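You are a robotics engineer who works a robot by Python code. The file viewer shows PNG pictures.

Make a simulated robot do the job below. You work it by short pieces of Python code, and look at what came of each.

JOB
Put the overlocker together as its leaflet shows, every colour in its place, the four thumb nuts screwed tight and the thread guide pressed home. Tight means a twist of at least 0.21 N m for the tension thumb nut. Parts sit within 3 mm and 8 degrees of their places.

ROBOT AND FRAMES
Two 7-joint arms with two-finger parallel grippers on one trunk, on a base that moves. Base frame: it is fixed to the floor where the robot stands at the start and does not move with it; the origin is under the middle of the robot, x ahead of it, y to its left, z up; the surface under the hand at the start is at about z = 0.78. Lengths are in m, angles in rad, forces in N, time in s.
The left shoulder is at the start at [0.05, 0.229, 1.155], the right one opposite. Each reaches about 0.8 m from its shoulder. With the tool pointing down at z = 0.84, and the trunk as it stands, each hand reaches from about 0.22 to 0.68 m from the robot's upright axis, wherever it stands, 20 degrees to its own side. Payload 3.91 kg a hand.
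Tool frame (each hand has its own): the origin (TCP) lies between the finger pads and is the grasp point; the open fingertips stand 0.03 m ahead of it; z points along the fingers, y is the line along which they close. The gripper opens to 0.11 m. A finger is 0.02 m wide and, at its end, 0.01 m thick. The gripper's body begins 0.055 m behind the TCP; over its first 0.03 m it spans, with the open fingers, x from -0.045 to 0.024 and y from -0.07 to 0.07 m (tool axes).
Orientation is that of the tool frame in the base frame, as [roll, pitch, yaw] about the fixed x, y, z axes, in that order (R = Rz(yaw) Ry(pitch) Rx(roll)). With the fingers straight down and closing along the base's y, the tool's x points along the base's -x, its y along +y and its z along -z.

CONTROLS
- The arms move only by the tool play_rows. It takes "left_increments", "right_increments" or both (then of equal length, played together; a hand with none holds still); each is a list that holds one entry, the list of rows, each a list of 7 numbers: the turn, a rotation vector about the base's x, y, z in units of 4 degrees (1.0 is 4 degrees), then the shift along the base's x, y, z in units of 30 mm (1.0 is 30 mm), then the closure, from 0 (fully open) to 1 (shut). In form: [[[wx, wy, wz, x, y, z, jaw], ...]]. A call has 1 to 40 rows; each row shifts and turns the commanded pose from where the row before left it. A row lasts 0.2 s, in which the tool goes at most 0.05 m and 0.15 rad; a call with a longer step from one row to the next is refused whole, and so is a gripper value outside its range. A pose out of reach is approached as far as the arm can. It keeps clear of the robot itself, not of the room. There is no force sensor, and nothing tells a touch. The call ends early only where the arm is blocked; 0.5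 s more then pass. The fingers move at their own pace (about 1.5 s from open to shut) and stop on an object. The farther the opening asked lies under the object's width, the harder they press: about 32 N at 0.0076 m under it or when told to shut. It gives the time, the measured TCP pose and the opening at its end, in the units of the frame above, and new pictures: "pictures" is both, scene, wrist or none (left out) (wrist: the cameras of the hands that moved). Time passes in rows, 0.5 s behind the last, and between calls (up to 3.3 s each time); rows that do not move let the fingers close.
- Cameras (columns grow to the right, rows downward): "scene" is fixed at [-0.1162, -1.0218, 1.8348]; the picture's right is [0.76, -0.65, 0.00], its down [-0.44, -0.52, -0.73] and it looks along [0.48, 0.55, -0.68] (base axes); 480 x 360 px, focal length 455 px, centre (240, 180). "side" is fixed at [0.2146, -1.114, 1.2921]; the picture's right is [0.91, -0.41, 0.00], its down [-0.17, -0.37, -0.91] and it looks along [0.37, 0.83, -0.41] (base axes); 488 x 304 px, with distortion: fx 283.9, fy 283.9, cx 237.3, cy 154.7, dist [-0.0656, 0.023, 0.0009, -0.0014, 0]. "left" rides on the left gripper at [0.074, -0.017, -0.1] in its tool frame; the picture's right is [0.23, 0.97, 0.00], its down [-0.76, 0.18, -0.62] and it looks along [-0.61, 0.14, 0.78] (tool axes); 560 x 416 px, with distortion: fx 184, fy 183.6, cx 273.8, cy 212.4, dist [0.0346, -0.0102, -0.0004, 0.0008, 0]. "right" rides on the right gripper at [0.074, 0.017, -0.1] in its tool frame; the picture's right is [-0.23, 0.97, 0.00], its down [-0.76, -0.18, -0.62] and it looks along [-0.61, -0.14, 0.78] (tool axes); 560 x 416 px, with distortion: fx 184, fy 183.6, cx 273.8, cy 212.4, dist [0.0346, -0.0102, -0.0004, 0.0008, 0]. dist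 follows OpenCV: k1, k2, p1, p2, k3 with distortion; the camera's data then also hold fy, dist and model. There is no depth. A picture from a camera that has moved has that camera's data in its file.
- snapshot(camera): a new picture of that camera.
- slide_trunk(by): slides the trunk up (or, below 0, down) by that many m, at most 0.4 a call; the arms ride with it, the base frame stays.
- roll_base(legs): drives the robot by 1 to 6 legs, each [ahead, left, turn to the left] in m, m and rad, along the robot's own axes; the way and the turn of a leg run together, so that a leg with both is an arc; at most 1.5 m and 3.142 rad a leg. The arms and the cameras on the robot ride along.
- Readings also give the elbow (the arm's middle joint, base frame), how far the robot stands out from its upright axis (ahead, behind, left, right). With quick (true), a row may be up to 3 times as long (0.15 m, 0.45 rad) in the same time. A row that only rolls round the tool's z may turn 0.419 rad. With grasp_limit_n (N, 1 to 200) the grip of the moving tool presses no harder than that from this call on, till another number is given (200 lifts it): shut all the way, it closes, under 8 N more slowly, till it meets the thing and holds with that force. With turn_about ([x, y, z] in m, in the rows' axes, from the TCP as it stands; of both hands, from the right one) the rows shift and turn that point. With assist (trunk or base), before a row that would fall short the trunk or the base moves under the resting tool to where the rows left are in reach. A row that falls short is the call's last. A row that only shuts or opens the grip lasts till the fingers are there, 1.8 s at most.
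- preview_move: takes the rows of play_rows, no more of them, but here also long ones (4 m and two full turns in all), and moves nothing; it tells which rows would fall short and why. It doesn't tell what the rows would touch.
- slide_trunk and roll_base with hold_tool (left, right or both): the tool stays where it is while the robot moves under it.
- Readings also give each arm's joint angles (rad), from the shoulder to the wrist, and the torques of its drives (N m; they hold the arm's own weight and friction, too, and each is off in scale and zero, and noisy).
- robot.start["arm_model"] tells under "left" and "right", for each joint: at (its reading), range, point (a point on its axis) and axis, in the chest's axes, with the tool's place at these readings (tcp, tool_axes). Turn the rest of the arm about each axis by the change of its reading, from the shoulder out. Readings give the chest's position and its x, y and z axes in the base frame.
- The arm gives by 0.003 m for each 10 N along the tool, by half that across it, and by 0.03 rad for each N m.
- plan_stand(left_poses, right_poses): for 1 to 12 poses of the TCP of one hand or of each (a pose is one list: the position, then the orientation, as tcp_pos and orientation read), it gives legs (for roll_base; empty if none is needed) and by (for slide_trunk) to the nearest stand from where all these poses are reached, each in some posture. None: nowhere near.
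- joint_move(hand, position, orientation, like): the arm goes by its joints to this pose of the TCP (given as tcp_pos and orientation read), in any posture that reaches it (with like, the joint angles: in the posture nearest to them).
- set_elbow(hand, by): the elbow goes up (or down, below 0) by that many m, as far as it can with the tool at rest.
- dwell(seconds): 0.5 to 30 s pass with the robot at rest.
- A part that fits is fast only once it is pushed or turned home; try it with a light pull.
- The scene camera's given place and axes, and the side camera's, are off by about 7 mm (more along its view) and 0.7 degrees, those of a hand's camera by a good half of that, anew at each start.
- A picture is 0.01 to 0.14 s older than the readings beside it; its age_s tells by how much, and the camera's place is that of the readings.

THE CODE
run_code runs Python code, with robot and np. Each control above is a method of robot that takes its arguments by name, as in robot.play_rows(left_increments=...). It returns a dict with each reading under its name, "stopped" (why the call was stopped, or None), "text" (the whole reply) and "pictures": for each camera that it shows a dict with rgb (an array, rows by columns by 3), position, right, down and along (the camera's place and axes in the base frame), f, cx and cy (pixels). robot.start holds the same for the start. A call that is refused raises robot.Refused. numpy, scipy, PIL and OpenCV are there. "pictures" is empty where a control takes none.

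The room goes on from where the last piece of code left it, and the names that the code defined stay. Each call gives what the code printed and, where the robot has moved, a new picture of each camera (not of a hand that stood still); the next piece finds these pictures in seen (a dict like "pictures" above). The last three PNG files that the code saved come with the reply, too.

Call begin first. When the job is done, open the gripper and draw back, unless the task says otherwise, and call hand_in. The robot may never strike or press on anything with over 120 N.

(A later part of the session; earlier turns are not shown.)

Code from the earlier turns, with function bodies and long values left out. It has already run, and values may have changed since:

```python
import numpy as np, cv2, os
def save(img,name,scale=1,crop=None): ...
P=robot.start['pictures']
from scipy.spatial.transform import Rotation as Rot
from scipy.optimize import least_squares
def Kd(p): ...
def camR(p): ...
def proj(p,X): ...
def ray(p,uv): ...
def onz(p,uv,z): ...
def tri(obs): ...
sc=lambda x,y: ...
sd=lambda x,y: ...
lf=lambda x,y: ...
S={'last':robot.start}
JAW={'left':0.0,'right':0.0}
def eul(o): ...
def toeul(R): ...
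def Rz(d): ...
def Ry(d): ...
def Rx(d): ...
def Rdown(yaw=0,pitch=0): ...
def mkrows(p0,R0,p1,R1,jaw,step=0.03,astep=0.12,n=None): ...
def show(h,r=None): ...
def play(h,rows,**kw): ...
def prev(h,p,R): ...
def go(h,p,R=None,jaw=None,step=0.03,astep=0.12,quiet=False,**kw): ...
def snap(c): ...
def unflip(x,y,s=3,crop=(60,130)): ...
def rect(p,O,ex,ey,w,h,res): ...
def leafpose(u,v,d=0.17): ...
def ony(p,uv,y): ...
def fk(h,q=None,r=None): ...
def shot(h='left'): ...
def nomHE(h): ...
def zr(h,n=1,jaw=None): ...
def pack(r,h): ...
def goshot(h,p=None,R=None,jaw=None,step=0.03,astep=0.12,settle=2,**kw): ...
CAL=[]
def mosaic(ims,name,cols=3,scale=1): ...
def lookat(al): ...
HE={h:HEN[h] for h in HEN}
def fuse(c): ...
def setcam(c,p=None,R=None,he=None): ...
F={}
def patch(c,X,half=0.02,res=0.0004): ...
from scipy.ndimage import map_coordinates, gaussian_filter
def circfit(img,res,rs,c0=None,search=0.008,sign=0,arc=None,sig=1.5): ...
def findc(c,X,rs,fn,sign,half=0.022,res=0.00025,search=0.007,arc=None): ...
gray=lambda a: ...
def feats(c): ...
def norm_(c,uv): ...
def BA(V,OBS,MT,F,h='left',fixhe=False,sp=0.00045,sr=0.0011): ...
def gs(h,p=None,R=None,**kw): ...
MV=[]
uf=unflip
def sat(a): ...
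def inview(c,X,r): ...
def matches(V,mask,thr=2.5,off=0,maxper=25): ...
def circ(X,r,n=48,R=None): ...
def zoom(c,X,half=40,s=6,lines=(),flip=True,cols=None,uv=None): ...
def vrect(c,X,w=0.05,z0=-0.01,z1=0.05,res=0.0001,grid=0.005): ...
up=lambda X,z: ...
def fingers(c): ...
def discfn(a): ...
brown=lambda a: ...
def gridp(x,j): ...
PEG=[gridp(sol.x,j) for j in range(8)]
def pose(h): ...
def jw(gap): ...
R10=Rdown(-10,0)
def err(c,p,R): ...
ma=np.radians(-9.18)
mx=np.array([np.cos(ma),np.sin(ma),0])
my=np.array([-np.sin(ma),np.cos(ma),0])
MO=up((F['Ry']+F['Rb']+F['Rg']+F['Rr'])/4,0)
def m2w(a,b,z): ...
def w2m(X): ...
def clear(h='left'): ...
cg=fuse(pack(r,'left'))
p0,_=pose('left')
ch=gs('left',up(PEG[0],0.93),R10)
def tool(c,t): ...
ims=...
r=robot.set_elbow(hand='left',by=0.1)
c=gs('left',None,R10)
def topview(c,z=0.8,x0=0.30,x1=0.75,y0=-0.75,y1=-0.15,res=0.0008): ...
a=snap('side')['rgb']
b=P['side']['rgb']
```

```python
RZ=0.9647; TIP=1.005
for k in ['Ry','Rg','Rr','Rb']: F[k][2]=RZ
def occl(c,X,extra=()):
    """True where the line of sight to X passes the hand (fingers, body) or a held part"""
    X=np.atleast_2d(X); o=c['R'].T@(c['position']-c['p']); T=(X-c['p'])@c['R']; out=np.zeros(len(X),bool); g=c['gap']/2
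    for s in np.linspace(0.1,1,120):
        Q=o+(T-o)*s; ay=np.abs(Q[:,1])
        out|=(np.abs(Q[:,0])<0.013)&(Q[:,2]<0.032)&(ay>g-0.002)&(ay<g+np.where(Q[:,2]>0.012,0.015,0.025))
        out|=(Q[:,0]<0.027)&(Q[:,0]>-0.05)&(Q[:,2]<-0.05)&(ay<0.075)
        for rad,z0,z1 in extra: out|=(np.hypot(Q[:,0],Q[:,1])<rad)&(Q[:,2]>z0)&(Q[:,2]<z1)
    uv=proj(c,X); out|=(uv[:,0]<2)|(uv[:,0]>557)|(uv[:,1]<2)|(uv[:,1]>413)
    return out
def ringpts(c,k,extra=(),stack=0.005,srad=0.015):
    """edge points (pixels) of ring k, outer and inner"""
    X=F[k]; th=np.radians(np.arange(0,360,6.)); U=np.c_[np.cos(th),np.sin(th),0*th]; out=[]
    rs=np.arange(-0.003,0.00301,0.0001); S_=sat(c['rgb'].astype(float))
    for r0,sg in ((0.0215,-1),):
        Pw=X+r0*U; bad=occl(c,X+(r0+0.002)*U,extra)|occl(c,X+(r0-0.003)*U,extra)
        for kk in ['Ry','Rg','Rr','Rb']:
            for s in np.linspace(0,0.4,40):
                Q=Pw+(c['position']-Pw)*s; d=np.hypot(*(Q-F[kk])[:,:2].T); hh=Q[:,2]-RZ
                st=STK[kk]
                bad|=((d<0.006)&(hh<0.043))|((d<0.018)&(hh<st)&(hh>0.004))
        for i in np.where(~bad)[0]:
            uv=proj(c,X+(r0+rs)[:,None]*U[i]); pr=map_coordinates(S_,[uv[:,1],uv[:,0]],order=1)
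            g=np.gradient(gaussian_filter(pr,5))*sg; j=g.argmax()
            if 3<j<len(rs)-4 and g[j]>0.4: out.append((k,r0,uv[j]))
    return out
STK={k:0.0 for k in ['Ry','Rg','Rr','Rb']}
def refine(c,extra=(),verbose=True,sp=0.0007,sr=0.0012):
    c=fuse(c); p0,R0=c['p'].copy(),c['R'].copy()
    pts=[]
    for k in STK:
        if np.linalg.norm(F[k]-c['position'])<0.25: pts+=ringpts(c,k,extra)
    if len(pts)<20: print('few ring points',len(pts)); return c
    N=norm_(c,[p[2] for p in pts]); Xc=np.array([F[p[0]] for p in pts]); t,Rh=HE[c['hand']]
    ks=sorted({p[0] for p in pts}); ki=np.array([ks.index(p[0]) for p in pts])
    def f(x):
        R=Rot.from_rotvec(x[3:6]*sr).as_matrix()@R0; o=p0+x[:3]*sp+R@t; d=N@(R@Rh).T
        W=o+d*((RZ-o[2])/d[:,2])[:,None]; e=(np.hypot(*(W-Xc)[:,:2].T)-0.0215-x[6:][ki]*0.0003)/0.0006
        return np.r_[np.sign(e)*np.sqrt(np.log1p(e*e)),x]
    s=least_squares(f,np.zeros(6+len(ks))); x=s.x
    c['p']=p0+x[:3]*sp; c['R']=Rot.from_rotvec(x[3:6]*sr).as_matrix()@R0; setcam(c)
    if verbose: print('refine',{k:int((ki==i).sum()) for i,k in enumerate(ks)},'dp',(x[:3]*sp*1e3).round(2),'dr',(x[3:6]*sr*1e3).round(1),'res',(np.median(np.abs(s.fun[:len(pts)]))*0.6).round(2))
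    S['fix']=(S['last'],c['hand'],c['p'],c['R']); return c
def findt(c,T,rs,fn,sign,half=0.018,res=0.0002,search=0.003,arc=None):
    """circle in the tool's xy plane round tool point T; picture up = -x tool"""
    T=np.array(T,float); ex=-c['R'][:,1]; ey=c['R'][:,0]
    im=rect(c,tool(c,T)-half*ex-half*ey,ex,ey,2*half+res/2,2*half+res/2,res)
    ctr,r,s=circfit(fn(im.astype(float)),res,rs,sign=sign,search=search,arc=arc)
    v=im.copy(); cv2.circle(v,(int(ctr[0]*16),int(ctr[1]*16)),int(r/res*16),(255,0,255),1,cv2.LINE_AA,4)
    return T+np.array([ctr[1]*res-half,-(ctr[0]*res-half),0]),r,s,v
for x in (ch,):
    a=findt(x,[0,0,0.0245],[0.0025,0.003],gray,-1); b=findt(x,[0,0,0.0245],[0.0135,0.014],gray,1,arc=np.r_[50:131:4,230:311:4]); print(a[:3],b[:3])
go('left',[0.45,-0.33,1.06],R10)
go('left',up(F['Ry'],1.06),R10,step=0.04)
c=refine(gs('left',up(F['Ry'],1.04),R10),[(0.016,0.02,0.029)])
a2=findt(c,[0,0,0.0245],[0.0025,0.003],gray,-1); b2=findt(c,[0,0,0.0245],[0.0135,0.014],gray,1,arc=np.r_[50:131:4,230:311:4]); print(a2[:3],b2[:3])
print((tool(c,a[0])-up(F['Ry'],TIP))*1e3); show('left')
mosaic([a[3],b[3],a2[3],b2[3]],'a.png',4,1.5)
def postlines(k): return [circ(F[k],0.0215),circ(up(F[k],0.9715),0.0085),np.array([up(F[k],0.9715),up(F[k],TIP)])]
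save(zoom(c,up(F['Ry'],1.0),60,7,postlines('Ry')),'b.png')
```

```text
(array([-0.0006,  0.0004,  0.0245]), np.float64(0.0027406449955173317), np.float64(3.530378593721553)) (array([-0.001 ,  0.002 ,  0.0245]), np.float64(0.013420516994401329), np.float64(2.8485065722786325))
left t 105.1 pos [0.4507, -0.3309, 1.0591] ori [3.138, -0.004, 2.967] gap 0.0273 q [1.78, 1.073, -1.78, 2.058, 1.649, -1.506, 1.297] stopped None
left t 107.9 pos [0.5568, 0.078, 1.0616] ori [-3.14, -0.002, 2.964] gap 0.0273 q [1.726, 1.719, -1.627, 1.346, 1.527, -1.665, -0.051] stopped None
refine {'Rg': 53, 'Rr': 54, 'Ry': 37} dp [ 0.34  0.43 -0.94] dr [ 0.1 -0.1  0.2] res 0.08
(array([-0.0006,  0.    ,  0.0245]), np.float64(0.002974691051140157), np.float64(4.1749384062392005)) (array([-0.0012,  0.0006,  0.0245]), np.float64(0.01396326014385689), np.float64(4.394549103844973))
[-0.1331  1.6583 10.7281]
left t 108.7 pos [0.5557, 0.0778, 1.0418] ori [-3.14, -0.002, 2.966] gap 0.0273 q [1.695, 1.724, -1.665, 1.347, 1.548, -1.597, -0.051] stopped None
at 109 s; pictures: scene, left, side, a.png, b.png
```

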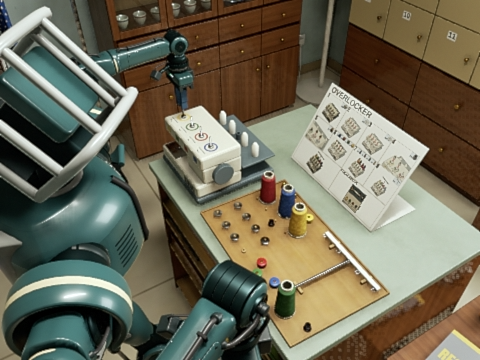

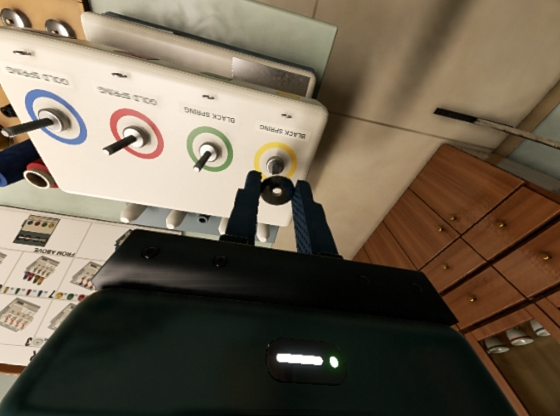

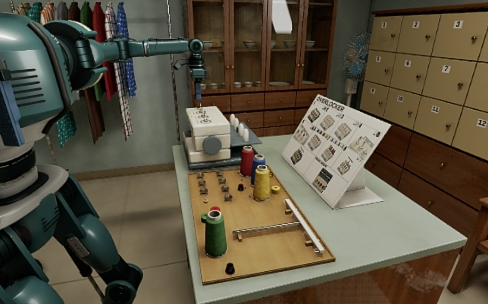

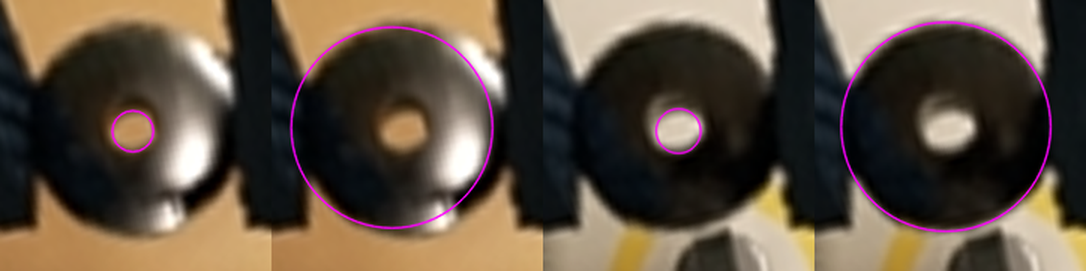

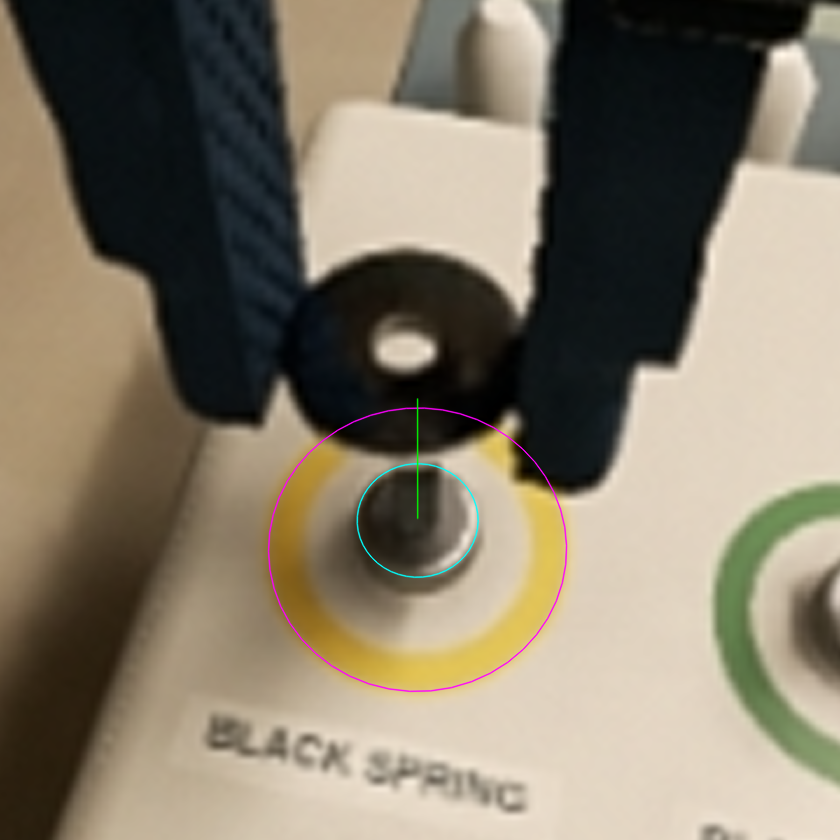

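```python
from scipy import ndimage as ndi
def holec(c,T=(0,0,0.0245),half=0.008,res=0.0001):
    T=np.array(T,float); ex=-c['R'][:,1]; ey=c['R'][:,0]
    im=rect(c,tool(c,T)-half*ex-half*ey,ex,ey,2*half+res/2,2*half+res/2,res); g=gaussian_filter(gray(im.astype(float)),2)
    n=g.shape[0]//2; yy,xx=np.mgrid[:g.shape[0],:g.shape[1]]; rr=np.hypot(yy-n,xx-n)*res
    gi=np.where(rr<0.003,g,0); j=np.unravel_index(gi.argmax(),g.shape); lo=np.median(g[(rr>0.006)&(rr<0.008)])
    lab,_=ndi.label(g>lo+0.62*(g[j]-lo)); m=lab==lab[j]; cy,cx=ndi.center_of_mass(m)
    v=im.copy(); v[m^ndi.binary_erosion(m)]=(255,0,255)
    return T+np.array([cy*res-half,-(cx*res-half),0]),m.sum()*res*res*1e6,v
print(holec(c)[:2],holec(ch)[:2])
DX=[(0.016,0.02,0.029)]
def servo(k,T,z,R,extra,tol=0.0004,n=4,h='left'):
    """bring tool point T to (post k, height z)"""
    for i in range(n):
        c=refine(gs(h,up(F[k],z)-R@T,R,step=0.01),extra,verbose=False); e=tool(c,T)-up(F[k],z); print('  servo',(e*1e3).round(2),err(c,c['p'],R)[1])
        if np.hypot(*e[:2])<tol: break
    return c
T=np.array([-0.0009,0.0004,0.0245])
c=servo('Ry',T,TIP+0.006,R10,DX)
c1_=c; print(S['last']['left_joint torques'])
p0,_=pose('left')
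c=refine(gs('left',up(F['Ry'],TIP-0.005)-R10@T,R10,step=0.003),DX); print((tool(c,T)-up(F['Ry'],TIP))*1e3,S['last']['left_joint torques'])
mosaic([zoom(x,up(F['Ry'],1.0),45,7,postlines('Ry')[:2]) for x in (c1_,c)],'a.png',2)
```

```text
(array([-0.0008,  0.0002,  0.0245]), np.float64(22.81)) (array([-0.0006,  0.0004,  0.0245]), np.float64(19.78))
  servo [ 0.32 -1.39 -0.17] [-0.8  2.2 -0.1]
  servo [0.19 0.2  0.71] [ -1.5 -10.3   0.2]
[2.32, -2.41, 6.75, 1.5, 0.05, 0.22, 0.12]
refine {'Rb': 54, 'Rg': 51, 'Rr': 54, 'Ry': 30} dp [-0.29  0.95 -0.4 ] dr [ 0.  -0.  -0.3] res 0.06
[ 0.5218 -0.4052 -5.3407] [2.08, -2.11, 5.97, 2.37, 0.66, -0.2, 0.09]
at 112 s; pictures: scene, left, side, a.png
```

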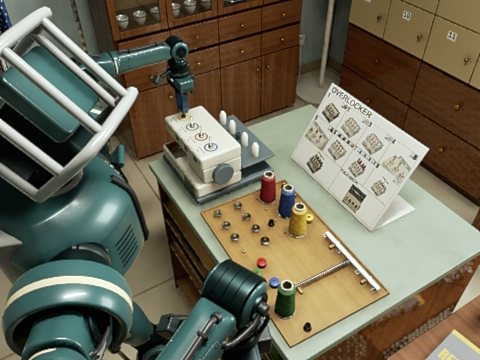

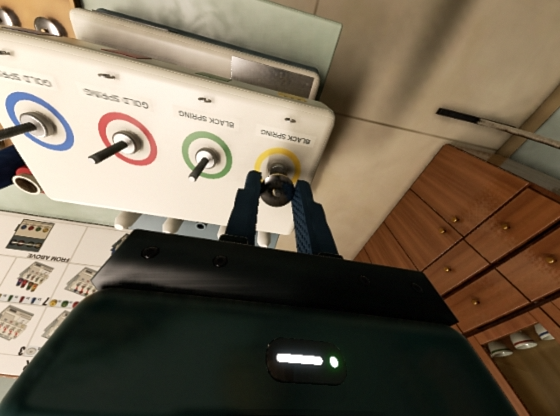

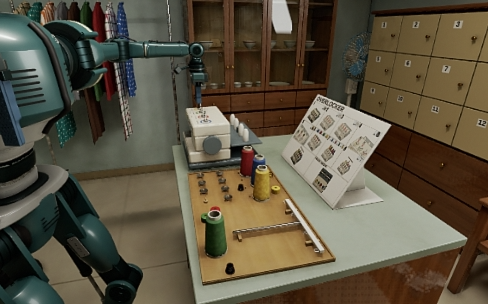

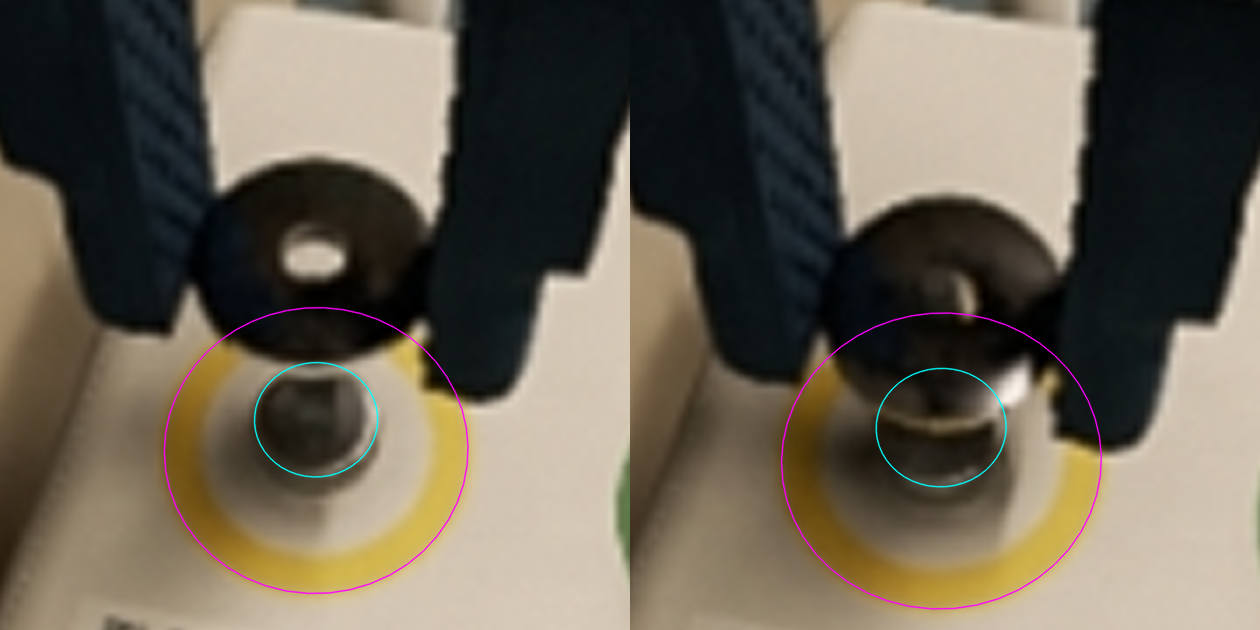

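```python
def bright(im,g=0.5): return (255*(im/255.)**g).astype(np.uint8)
ims=[bright(zoom(x,tool(x,T),22,14,L)) for x in (c1_,c) for L in ([],[circ(up(F['Ry'],TIP),0.002),circ(tool(x,T),0.014)])]
mosaic(ims,'a.png',2)
show('left')
```

```text
left t 111.8 pos [0.5567, 0.0763, 1.025] ori [-3.14, 0.0, 2.968] gap 0.0273 q [1.669, 1.724, -1.696, 1.356, 1.562, -1.541, -0.042] stopped None
at 112 s; pictures: a.png
```

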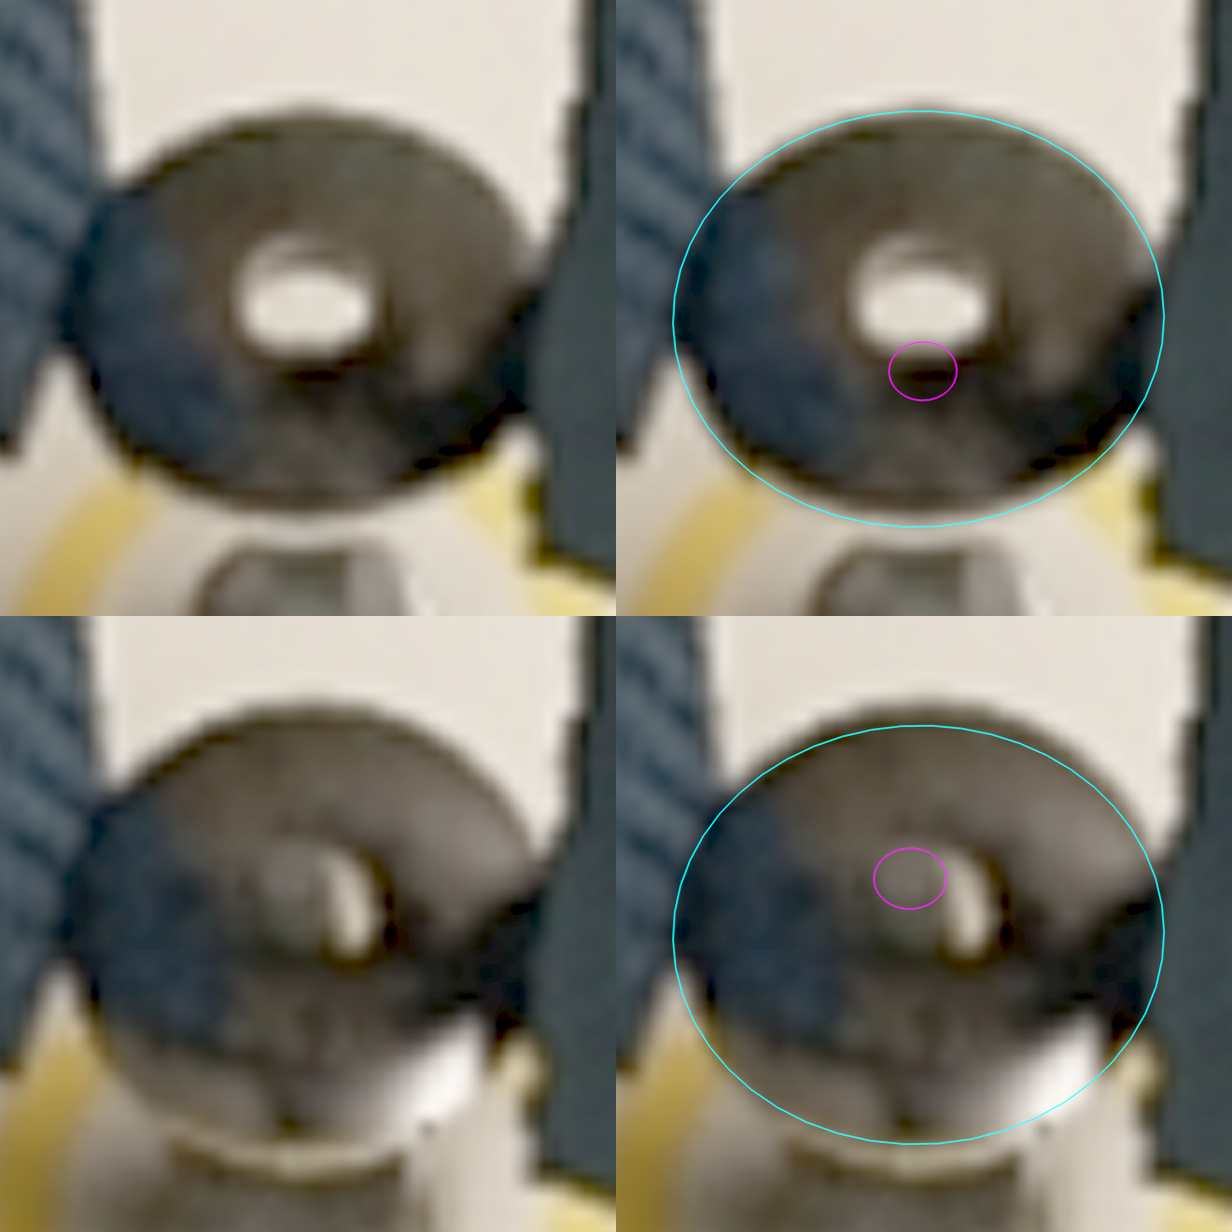

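```python
def rel(h,d,rv=(0,0,0),n=1,jaw=None,settle=2,**kw):
    j=JAW[h] if jaw is None else jaw
    rows=[[*(np.array(rv,float)/n/4).tolist(),*(np.array(d,float)/n/0.03).tolist(),float(j)] for _ in range(n)]+zr(h,settle,j)
    r=play(h,rows,pictures='wrist',**kw); return fuse(pack(r,h))
cs=[]
c=refine(rel('left',[-0.0002,0.0007,0]),DX,verbose=False); print((tool(c,T)-up(F['Ry'],TIP))*1e3,S['last']['left_joint torques']); cs.append(c)
c=refine(rel('left',[0,0,-0.007],n=3),DX,verbose=False); print((tool(c,T)-up(F['Ry'],TIP))*1e3,S['last']['left_joint torques']); cs.append(c)
mosaic([bright(zoom(x,tool(x,T),22,14)) for x in cs],'a.png',2)
```

```text
[ 0.4779 -0.3465 -5.4369] [2.37, -2.05, 6.28, 2.32, 0.57, -0.21, 0.12]
[  0.3179  -0.1872 -13.0914] [2.18, -2.14, 6.02, 2.03, 0.52, -0.24, 0.11]
at 114 s; pictures: scene, left, side, a.png
```

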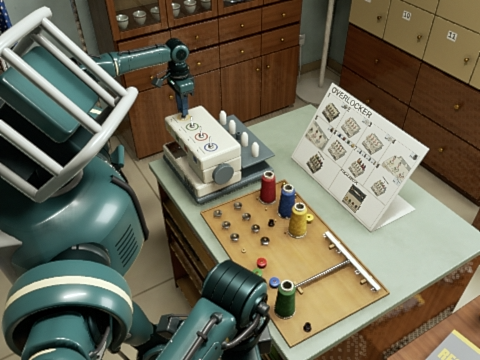

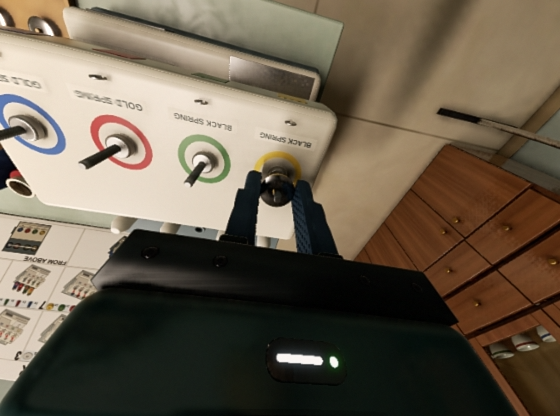

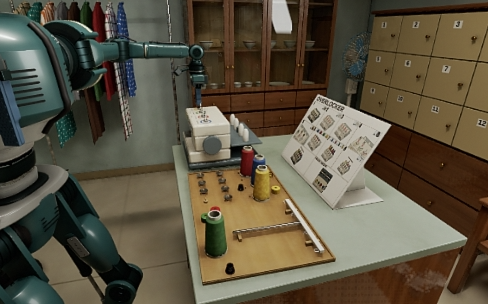

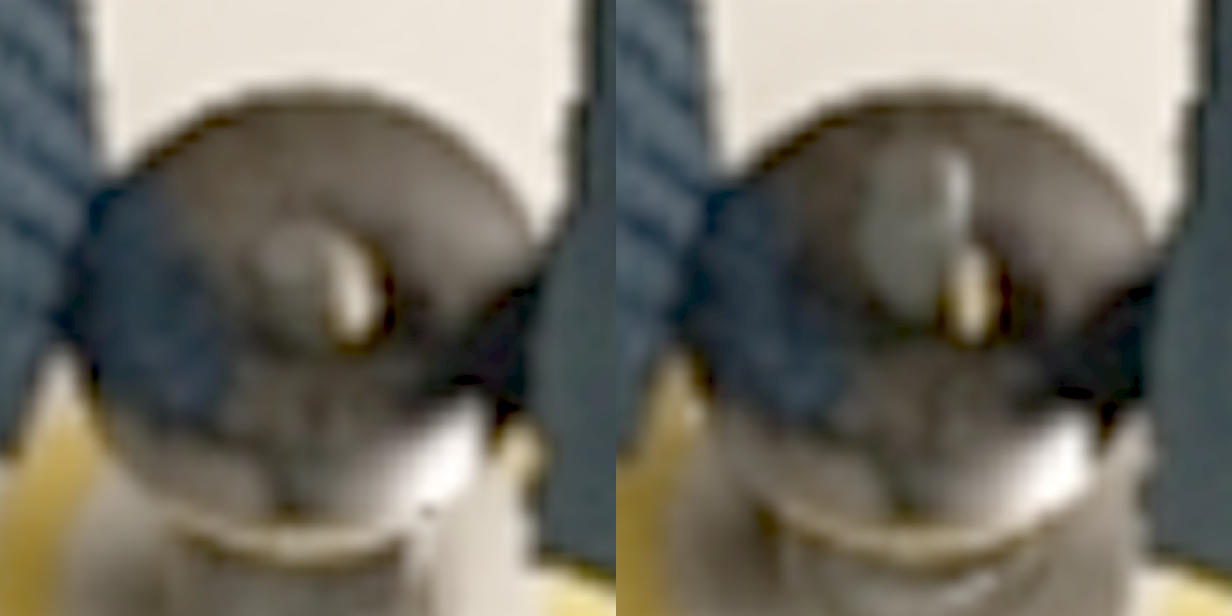

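```python
c=refine(rel('left',[-0.0003,0.0005,-0.014],n=4),DX,verbose=False); print((tool(c,T)-up(F['Ry'],TIP))*1e3,S['last']['left_joint torques']); cs=[c]
c=refine(rel('left',[0,0,0],jaw=jw(0.042),settle=3),DX,verbose=False); cs.append(c); show('left')
c=refine(gs('left',up(F['Ry'],1.06),R10,step=0.015),verbose=True); cs.append(c)
mosaic([bright(zoom(x,up(F['Ry'],0.98),30,8,[circ(up(F['Ry'],0.9735),0.014)]),0.7) for x in cs],'a.png',3)
```

```text
[  0.1281   0.4383 -26.7345] [2.18, -1.29, 5.99, 1.46, 0.05, -0.24, 0.13]
left t 116.1 pos [0.557, 0.0781, 1.0027] ori [3.14, -0.009, 2.967] gap 0.0423 q [1.634, 1.714, -1.738, 1.342, 1.583, -1.475, -0.047] stopped None
refine {'Rg': 53, 'Rr': 54, 'Ry': 53} dp [ 0.    0.21 -0.28] dr [-0.3  0.1  0.3] res 0.06
at 117 s; pictures: scene, left, side, a.png
```

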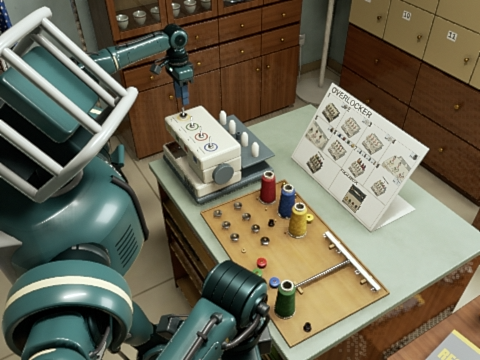

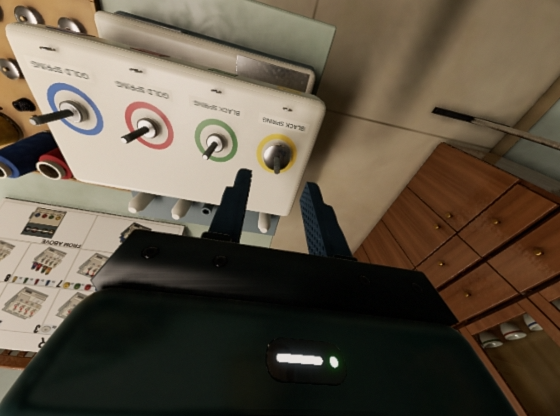

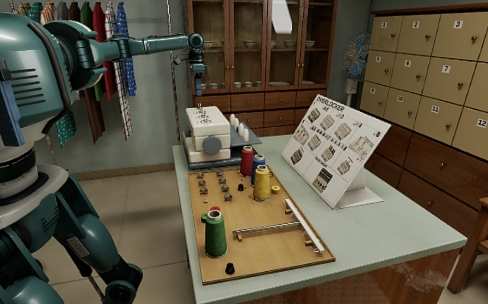

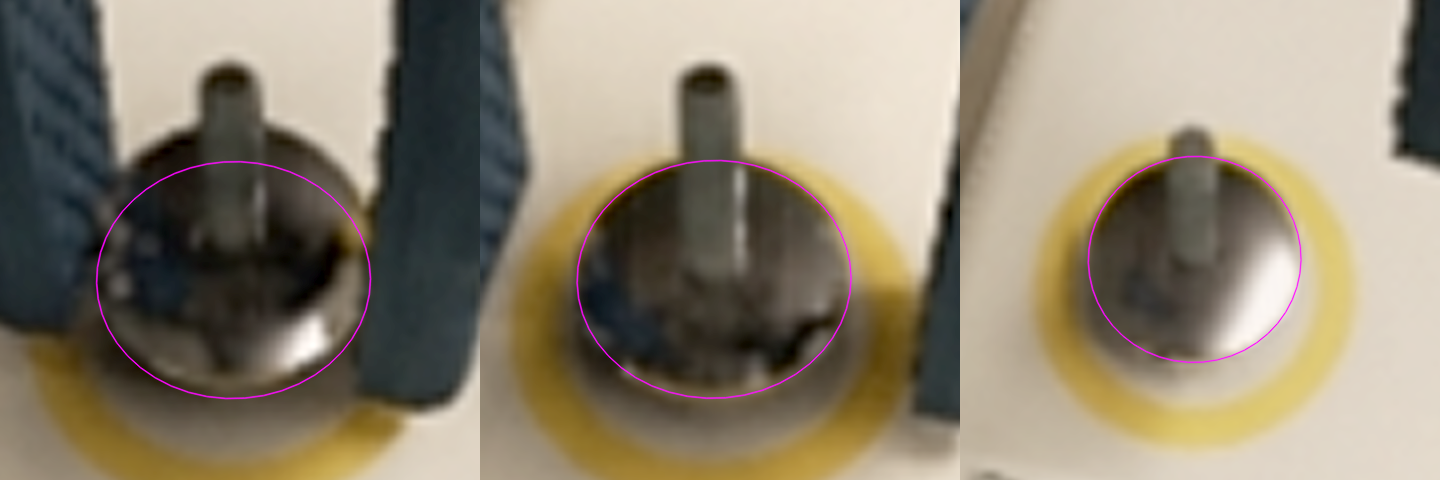

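```python
STK['Ry']=0.012
LOG=[]
def pick_disc(j,R=R10,via=True):
    X=PEG[j].copy()
    if via: go('left',up(X,1.06),R,jaw=jw(0.044),step=0.04,quiet=True)
    go('left',up(X,0.90),R,step=0.04,quiet=True)
    c=gs('left',up(X,0.845),R,step=0.02)
    W,r,s,v=findc(c,X,[0.0022],brown,-1,half=0.01,search=0.003,res=0.0002); d=W-X; print('peg off',(d*1e3).round(1),'score',round(s,2),'clear',round(clear(),3),'elbow',S['last']['left_elbow'])
    im0=zoom(c,X,45,4,[circ(up(X,0.7975),0.014)])
    if np.linalg.norm(d)>0.002 or S['last']['stopped']: save(im0,'a.png',2); raise RuntimeError('check peg')
    c=gs('left',up(X+d*0.6,0.822),None,step=0.008)
    r=play('left',zr('left',4,1.0),grasp_limit_n=30,pictures='wrist'); cg=fuse(pack(r,'left'))
    Tz=(c['p'][2]+cg['p'][2])/2-0.7977; print('gap',cg['gap'],'Tz',round(Tz,4),'grasp err',((cg['p']-X)[:2]*1e3).round(1))
    rel('left',[0,0,0.015],n=3,settle=0)
    ch=gs('left',up(X,0.93),R,settle=0)
    if not 0.025<ch['gap']<0.03: raise RuntimeError('no disc')
    return Tz,[im0,zoom(ch,tool(ch,[0,0,Tz]),45,4)]
def place_disc(k,Tz,zrel,R=R10):
    p0,_=pose('left'); go('left',up(p0,1.06),R,step=0.04,quiet=True)
    go('left',up(F[k],1.06),R,step=0.04,quiet=True)
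    c=refine(gs('left',up(F[k],1.045),R,step=0.01),DX)
    T,a,v=holec(c,(0,0,Tz)); print('T',(T*1e3).round(2),'area',a)
    if not 12<a<40 or np.hypot(*T[:2])>0.003: save(zoom(c,tool(c,T),45,7),'a.png'); raise RuntimeError('check hole')
    z=TIP+0.012
    for i in range(5):
        e=tool(c,T)-up(F[k],z)
        c=refine(rel('left',-e*[1,1,1] if i<3 else -e*[1,1,0],n=2),DX,verbose=False); e=tool(c,T)-up(F[k],z); print('  e',(e*1e3).round(2),err(c,c['p'],R)[1])
        if i>=1 and np.hypot(*e[:2])<0.0005: break
        z=max(z-0.003,TIP+0.005)
    ims=[bright(zoom(c,tool(c,T),22,8),0.6)]
    e=tool(c,T)-up(F[k],TIP-0.007)
    c=refine(rel('left',-e*[0.5,0.5,1],n=5),DX,verbose=False); print('  in',((tool(c,T)-up(F[k],TIP))*1e3).round(2),S['last']['left_joint torques'])
    ims.append(bright(zoom(c,tool(c,T),22,8),0.6))
    return c,T,ims
def finish_disc(k,c,T,zrel,R=R10):
    e=tool(c,T)-up(F[k],zrel)
    c=refine(rel('left',-e*[0.5,0.5,1],n=5,settle=1),DX,verbose=False); print('  down',((tool(c,T)-up(F[k],zrel))*1e3).round(2))
    ims=[bright(zoom(c,tool(c,T),22,8),0.6)]
    STK[k]=zrel-RZ
    c=rel('left',[0,0,0],jaw=jw(0.044),settle=2)
    c=refine(gs('left',up(F[k],1.06),R,step=0.02,settle=1),verbose=False)
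    ims.append(bright(zoom(c,up(F[k],0.98),22,8,[circ(up(F[k],zrel-0.005),0.014)]),0.6))
    return ims
Tz,im1=pick_disc(1)
c,T,im2=place_disc('Rg',Tz,0.979)
mosaic(im1+im2,'a.png',4)
```

```text
peg off [ 0.5 -0.7  0. ] score 2.0 clear 0.112 elbow [0.409, -0.0601, 1.1706]
gap 0.027 Tz 0.0239 grasp err [ 0.8 -1.6]
refine {'Rb': 54, 'Rg': 38, 'Rr': 53, 'Ry': 32} dp [ 0.48  0.02 -0.04] dr [-1.  -0.2  2.9] res 0.11
T [ 1.17  0.1  23.86] area 24.680000000000003
  e [-0.43 -0.75  0.21] [ 2.6 -0.1 -7.1]
  e [ 0.06 -0.02  0.02] [ 3.2 -1.  -7. ]
  in [ 0.27  0.08 -7.47] [3.18, 0.5, 7.04, 1.6, 0.05, 0.21, 0.14]
at 135 s; pictures: scene, left, side, a.png
```

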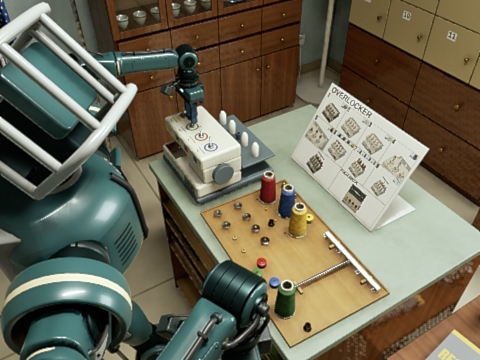

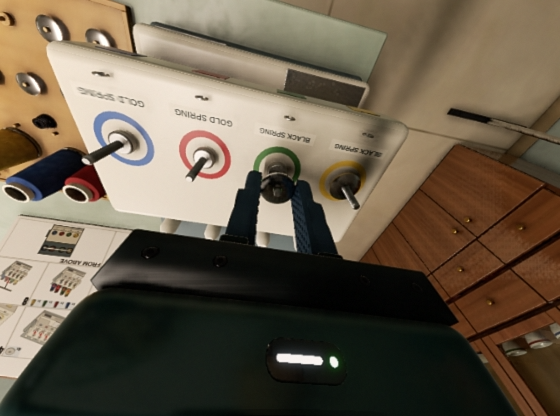

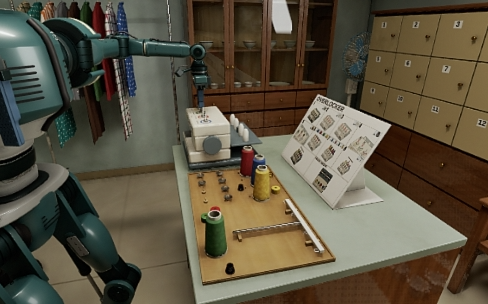

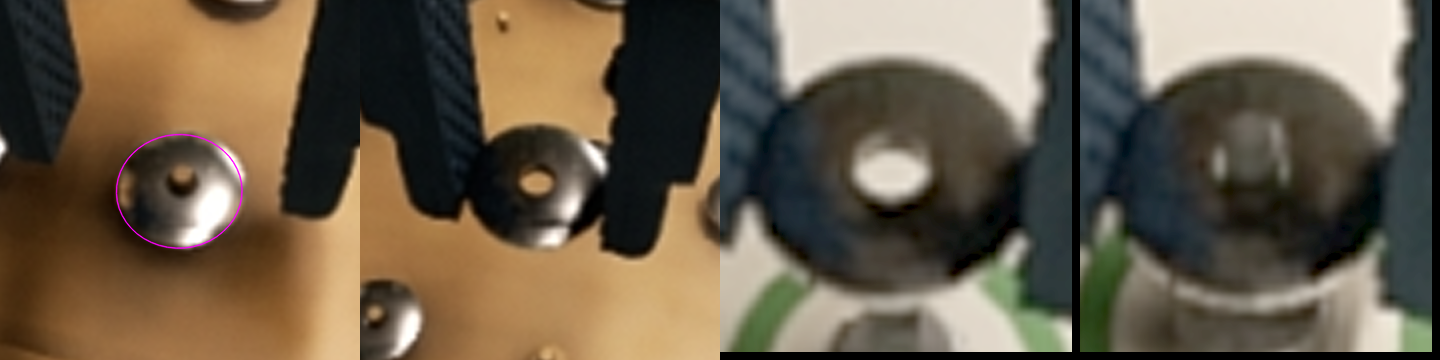

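```python
im0=finish_disc('Rg',c,T,0.9785)
Tz,im1=pick_disc(2)
c,T,im2=place_disc('Rr',Tz,0.979)
mosaic([cv2.resize(i,(300,300)) for i in im0+im1+im2],'a.png',6,0.8)
```

```text
down [0.46 0.09 0.38]
peg off [ 0.2 -1.3  0. ] score 1.98 clear 0.089 elbow [0.38, -0.0137, 1.1683]
gap 0.027 Tz 0.0252 grasp err [-0.6  0.6]
refine {'Rb': 53, 'Rg': 34, 'Rr': 39, 'Ry': 39} dp [-0.07  0.02  0.  ] dr [-0.  -0.  -0.5] res 0.08
T [-0.58  0.09 25.2 ] area 23.320000000000004
  e [ 0.35 -0.33  0.66] [-1.3 -3.4 -5.6]
  e [-1.05  0.26 -0.13] [-2.  -3.7 -5.6]
  e [ 0.46 -0.29  0.25] [-1.8 -3.2 -5.5]
  e [ 0.34 -0.12  1.2 ] [-1.8 -3.1 -5.1]
  in [-0.49 -0.22 -6.06] [3.11, 2.65, 6.56, 1.51, 0.14, 0.29, 0.05]
at 157 s; pictures: scene, left, side, a.png
```

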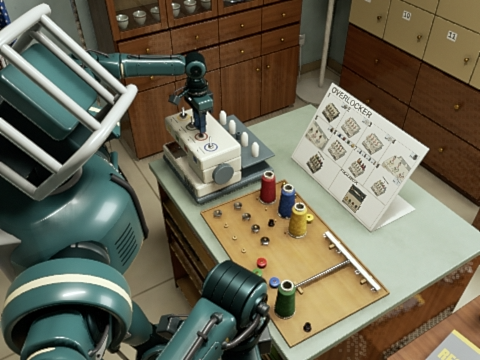

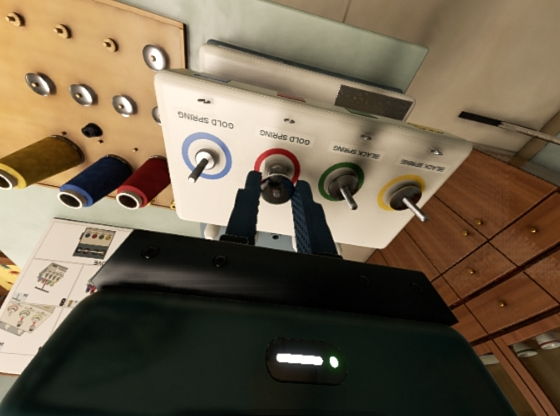

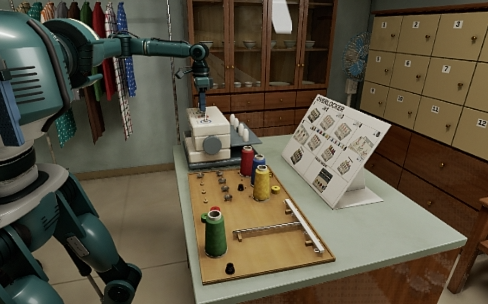

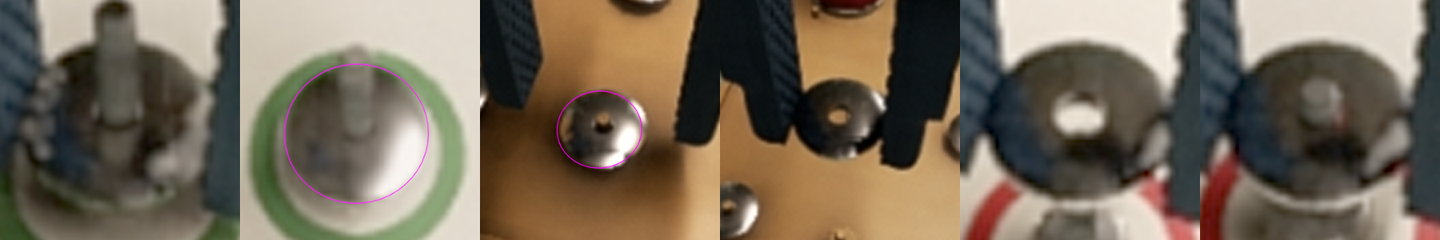

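```python
im0=finish_disc('Rr',c,T,0.9785)
Tz,im1=pick_disc(4)
c,T,im2=place_disc('Rb',Tz,0.979)
mosaic([cv2.resize(i,(300,300)) for i in im0+im1+im2],'a.png',6,0.8)
```

```text
down [-0.49 -0.09  0.17]
peg off [0.3 0.1 0. ] score 1.69 clear 0.103 elbow [0.411, -0.1198, 1.1211]
gap 0.0269 Tz 0.0244 grasp err [ 0.2 -0.8]
refine {'Rb': 40, 'Rg': 39, 'Rr': 34} dp [-0.43  0.22 -0.23] dr [0.  0.  0.2] res 0.09
T [ 0.99 -0.03 24.39] area 23.400000000000002
  e [-0.71 -0.17  0.2 ] [ 1.5 -3.1  4.2]
  e [ 1.41 -0.92  0.55] [ 0.8 -4.5  3.6]
  e [-0.55  0.73 -0.51] [ 0.6 -3.8  3.7]
  e [0.04 0.18 0.46] [ 0.4 -3.4  3.6]
  in [-0.83 -0.5  -6.83] [4.87, 4.14, 6.96, 1.71, 0.2, 0.25, 0.09]
at 179 s; pictures: scene, left, side, a.png
```

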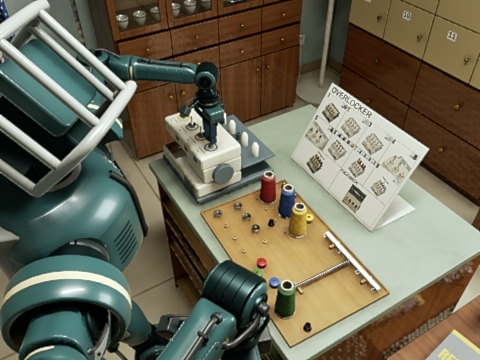

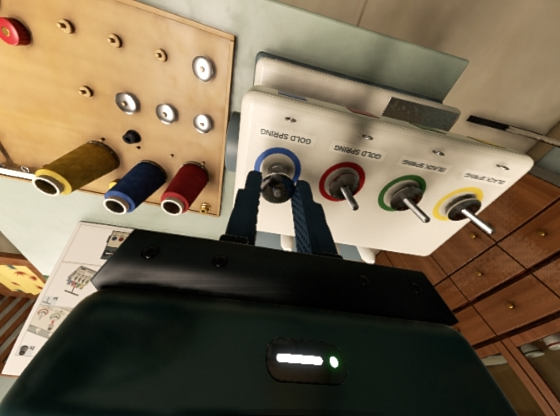

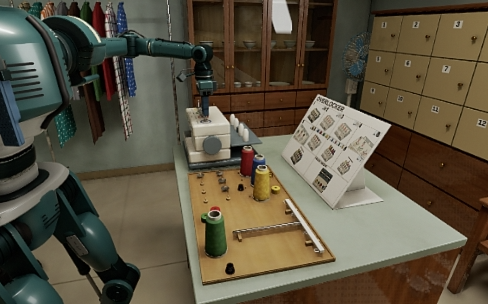

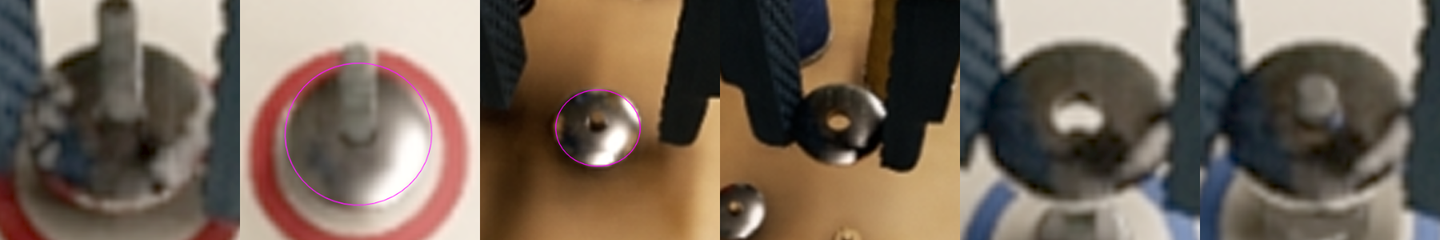

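```python
im0=finish_disc('Rb',c,T,0.9785)
Tz,im1=pick_disc(5)
c,T,im2=place_disc('Ry',Tz,0.979)
mosaic([cv2.resize(i,(300,300)) for i in im0+im1+im2],'a.png',6,0.8)
```

```text
down [-0.4   0.49  0.45]
peg off [-0.9 -0.2  0. ] score 1.69 clear 0.092 elbow [0.4015, -0.0829, 1.1326]
gap 0.0268 Tz 0.0242 grasp err [-1.4  1.1]
refine {'Rg': 39, 'Rr': 39, 'Ry': 37} dp [-0.16  0.56 -0.12] dr [ 0.2  0.  -0.4] res 0.07
T [-1.42  0.   24.18] area 23.470000000000002
  e [ 0.38  0.45 -0.02] [-0.3  0.9 -1.9]
  e [0.28 0.58 0.11] [-0.4  1.1 -1.6]
  e [ 0.22  0.61 -0.17] [ 0.   1.3 -1.5]
  e [0.26 0.62 0.98] [-0.1  1.2 -1.3]
  e [ 0.39 -0.71  1.13] [ 0.   1.8 -1.2]
  in [-0.13  0.02 -7.27] [2.5, 6.32, 6.64, 0.95, 0.02, 0.13, 0.12]
at 202 s; pictures: scene, left, side, a.png
```

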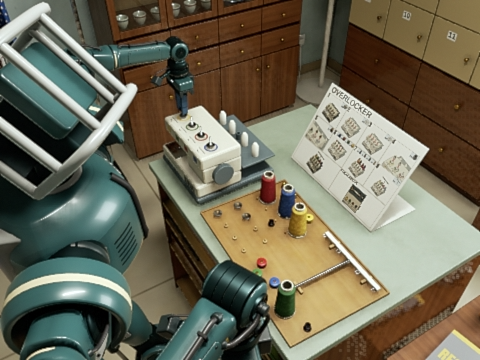

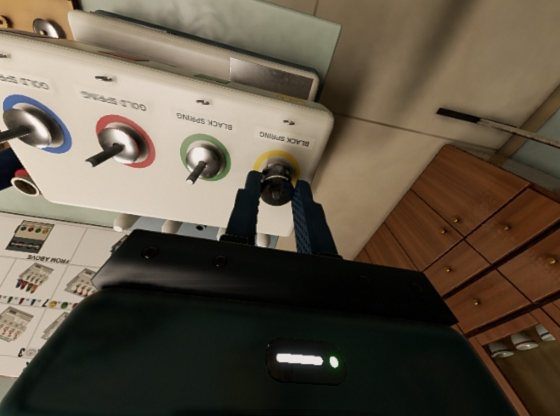

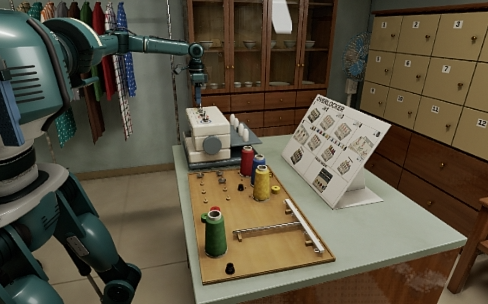

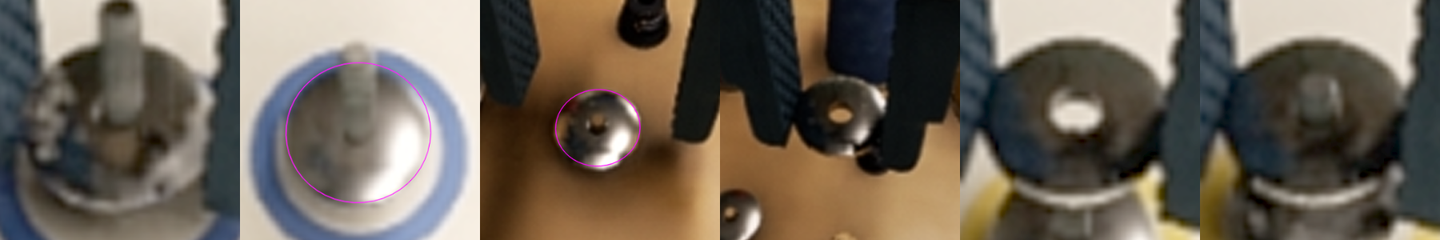

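```python
def elbow(h,by):
    r=robot.set_elbow(hand=h,by=by); S['last']=r; print('elbow',r[h+'_elbow'],r[h+'_joint angles'])
im0=finish_disc('Ry',c,T,0.983)
go('left',up(PEG[6],1.06),R10,step=0.04,quiet=True)
go('left',up(PEG[6],0.95),R10,step=0.04,quiet=True); elbow('left',0.06)
Tz,im1=pick_disc(6,via=False)
c,T,im2=place_disc('Rg',Tz,0.979)
mosaic([cv2.resize(i,(300,300)) for i in im0+im1+im2],'a.png',6,0.8)
```

```text
down [-0.15 -0.9   1.14]
elbow [0.3992, -0.0282, 1.229] [1.508, 1.108, -1.815, 1.777, 1.484, -1.274, 1.007]
peg off [-0.4 -0.8  0. ] score 1.76 clear 0.098 elbow [0.4071, -0.0552, 1.1828]
gap 0.0268 Tz 0.024 grasp err [0.7 0.9]
refine {'Rb': 38, 'Rg': 36, 'Rr': 39, 'Ry': 34} dp [-0.31  0.31 -0.38] dr [ 0.3  0.  -0.8] res 0.07
T [ 0.39  0.1  23.99] area 24.32
  e [ 0.09  0.62 -0.2 ] [ 3.6 -0.3  1.2]
  e [ 0.74 -0.06 -0.91] [3.2 0.7 1.3]
  e [-0.93 -0.07  0.67] [ 3.4 -0.6  0.7]
  e [0.4  1.02 1.64] [ 3.7 -0.3  0.7]
  e [ 0.04 -0.17  1.6 ] [ 3.4 -1.6  1.1]
  in [-0.2   0.49 -7.31] [2.87, -0.49, 6.76, 1.45, 0.06, 0.26, 0.09]
at 228 s; pictures: scene, left, side, a.png
```

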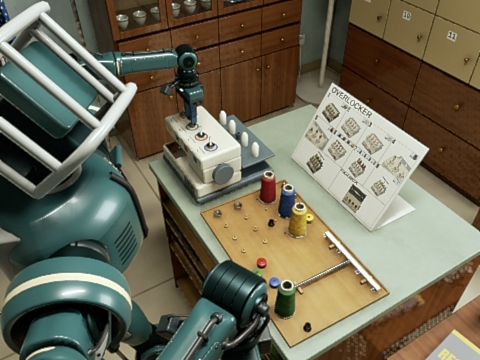

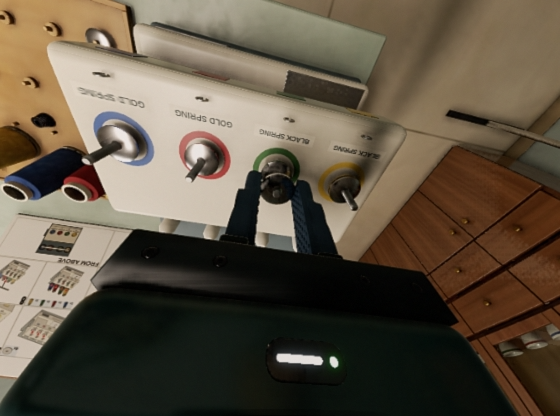

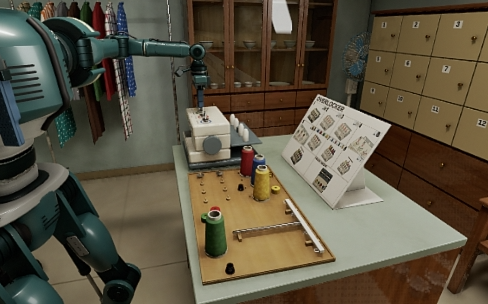

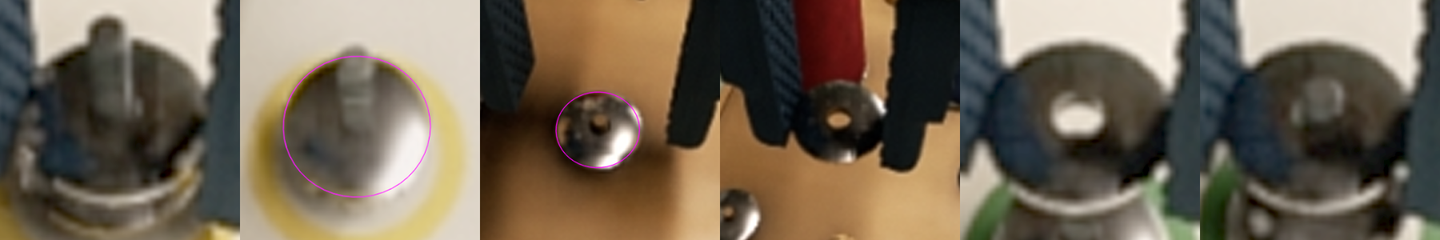

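```python
im0=finish_disc('Rg',c,T,0.983)
X,e=tri([(CAL[0],(433,198)),(CAL[1],(482,217)),(CAL[6],(482,177)),(CAL[11],(523,127))]); print(w2m(X),e)
def wheel(a,b,z,r):
    th=np.linspace(0,2*np.pi,49); return np.array([m2w(a+r*np.cos(t),b,z+r*np.sin(t)) for t in th])
a,b,z=w2m(X)
mosaic([zoom(CAL[i],X,60,3,[wheel(a,b,z,0.038),wheel(a,-0.134,z,0.038)]) for i in (0,1,6,11)]+[cv2.resize(i,(360,360)) for i in im0],'a.png',3)
go('left',[0.50,-0.30,1.07],R10,step=0.04,quiet=True)
go('left',[0.36,-0.55,1.10],Rdown(-24,0),step=0.04)
s1=snap('side'); c=gs('left')
go('left',[0.36,-0.55,1.10],Rdown(66,0),step=0.04)
s2=snap('side'); c_=gs('left')
def bodylines(c):
    L=[]
    for z in (-0.055,-0.085):
        L.append(tool(c,[0,0,0])+np.array([[-0.045,-0.07,z],[0.024,-0.07,z],[0.024,0.07,z],[-0.045,0.07,z],[-0.045,-0.07,z]])@c['R'].T)
    L.append(np.array([tool(c,[0,0,0.03]),tool(c,[0,0,-0.19])])); return L
mosaic([bright(zoom(s,tool(x,[0,0,-0.08]),70,5,bodylines(x),flip=False),0.6) for s,x in ((s1,c),(s2,c_))],'b.png',2)
```

```text
down [-0.2   0.54  0.54]
[ 0.0131 -0.14    0.8822] [[-0.1, 1.5], [-0.8, -0.5], [1.6, -1.4], [-1.4, -0.2]]
left t 235.1 pos [0.3581, -0.5499, 1.0978] ori [3.136, -0.004, 2.719] gap 0.0437 q [1.567, 0.321, -1.435, 1.714, 1.59, -1.71, 1.473] stopped None
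left t 239.2 pos [0.3593, -0.5492, 1.0991] ori [3.141, 0.004, -1.993] gap 0.0437 q [1.895, 0.309, -1.822, 1.714, 1.861, -1.391, 2.988] stopped None
at 240 s; pictures: scene, left, side, a.png, b.png
```

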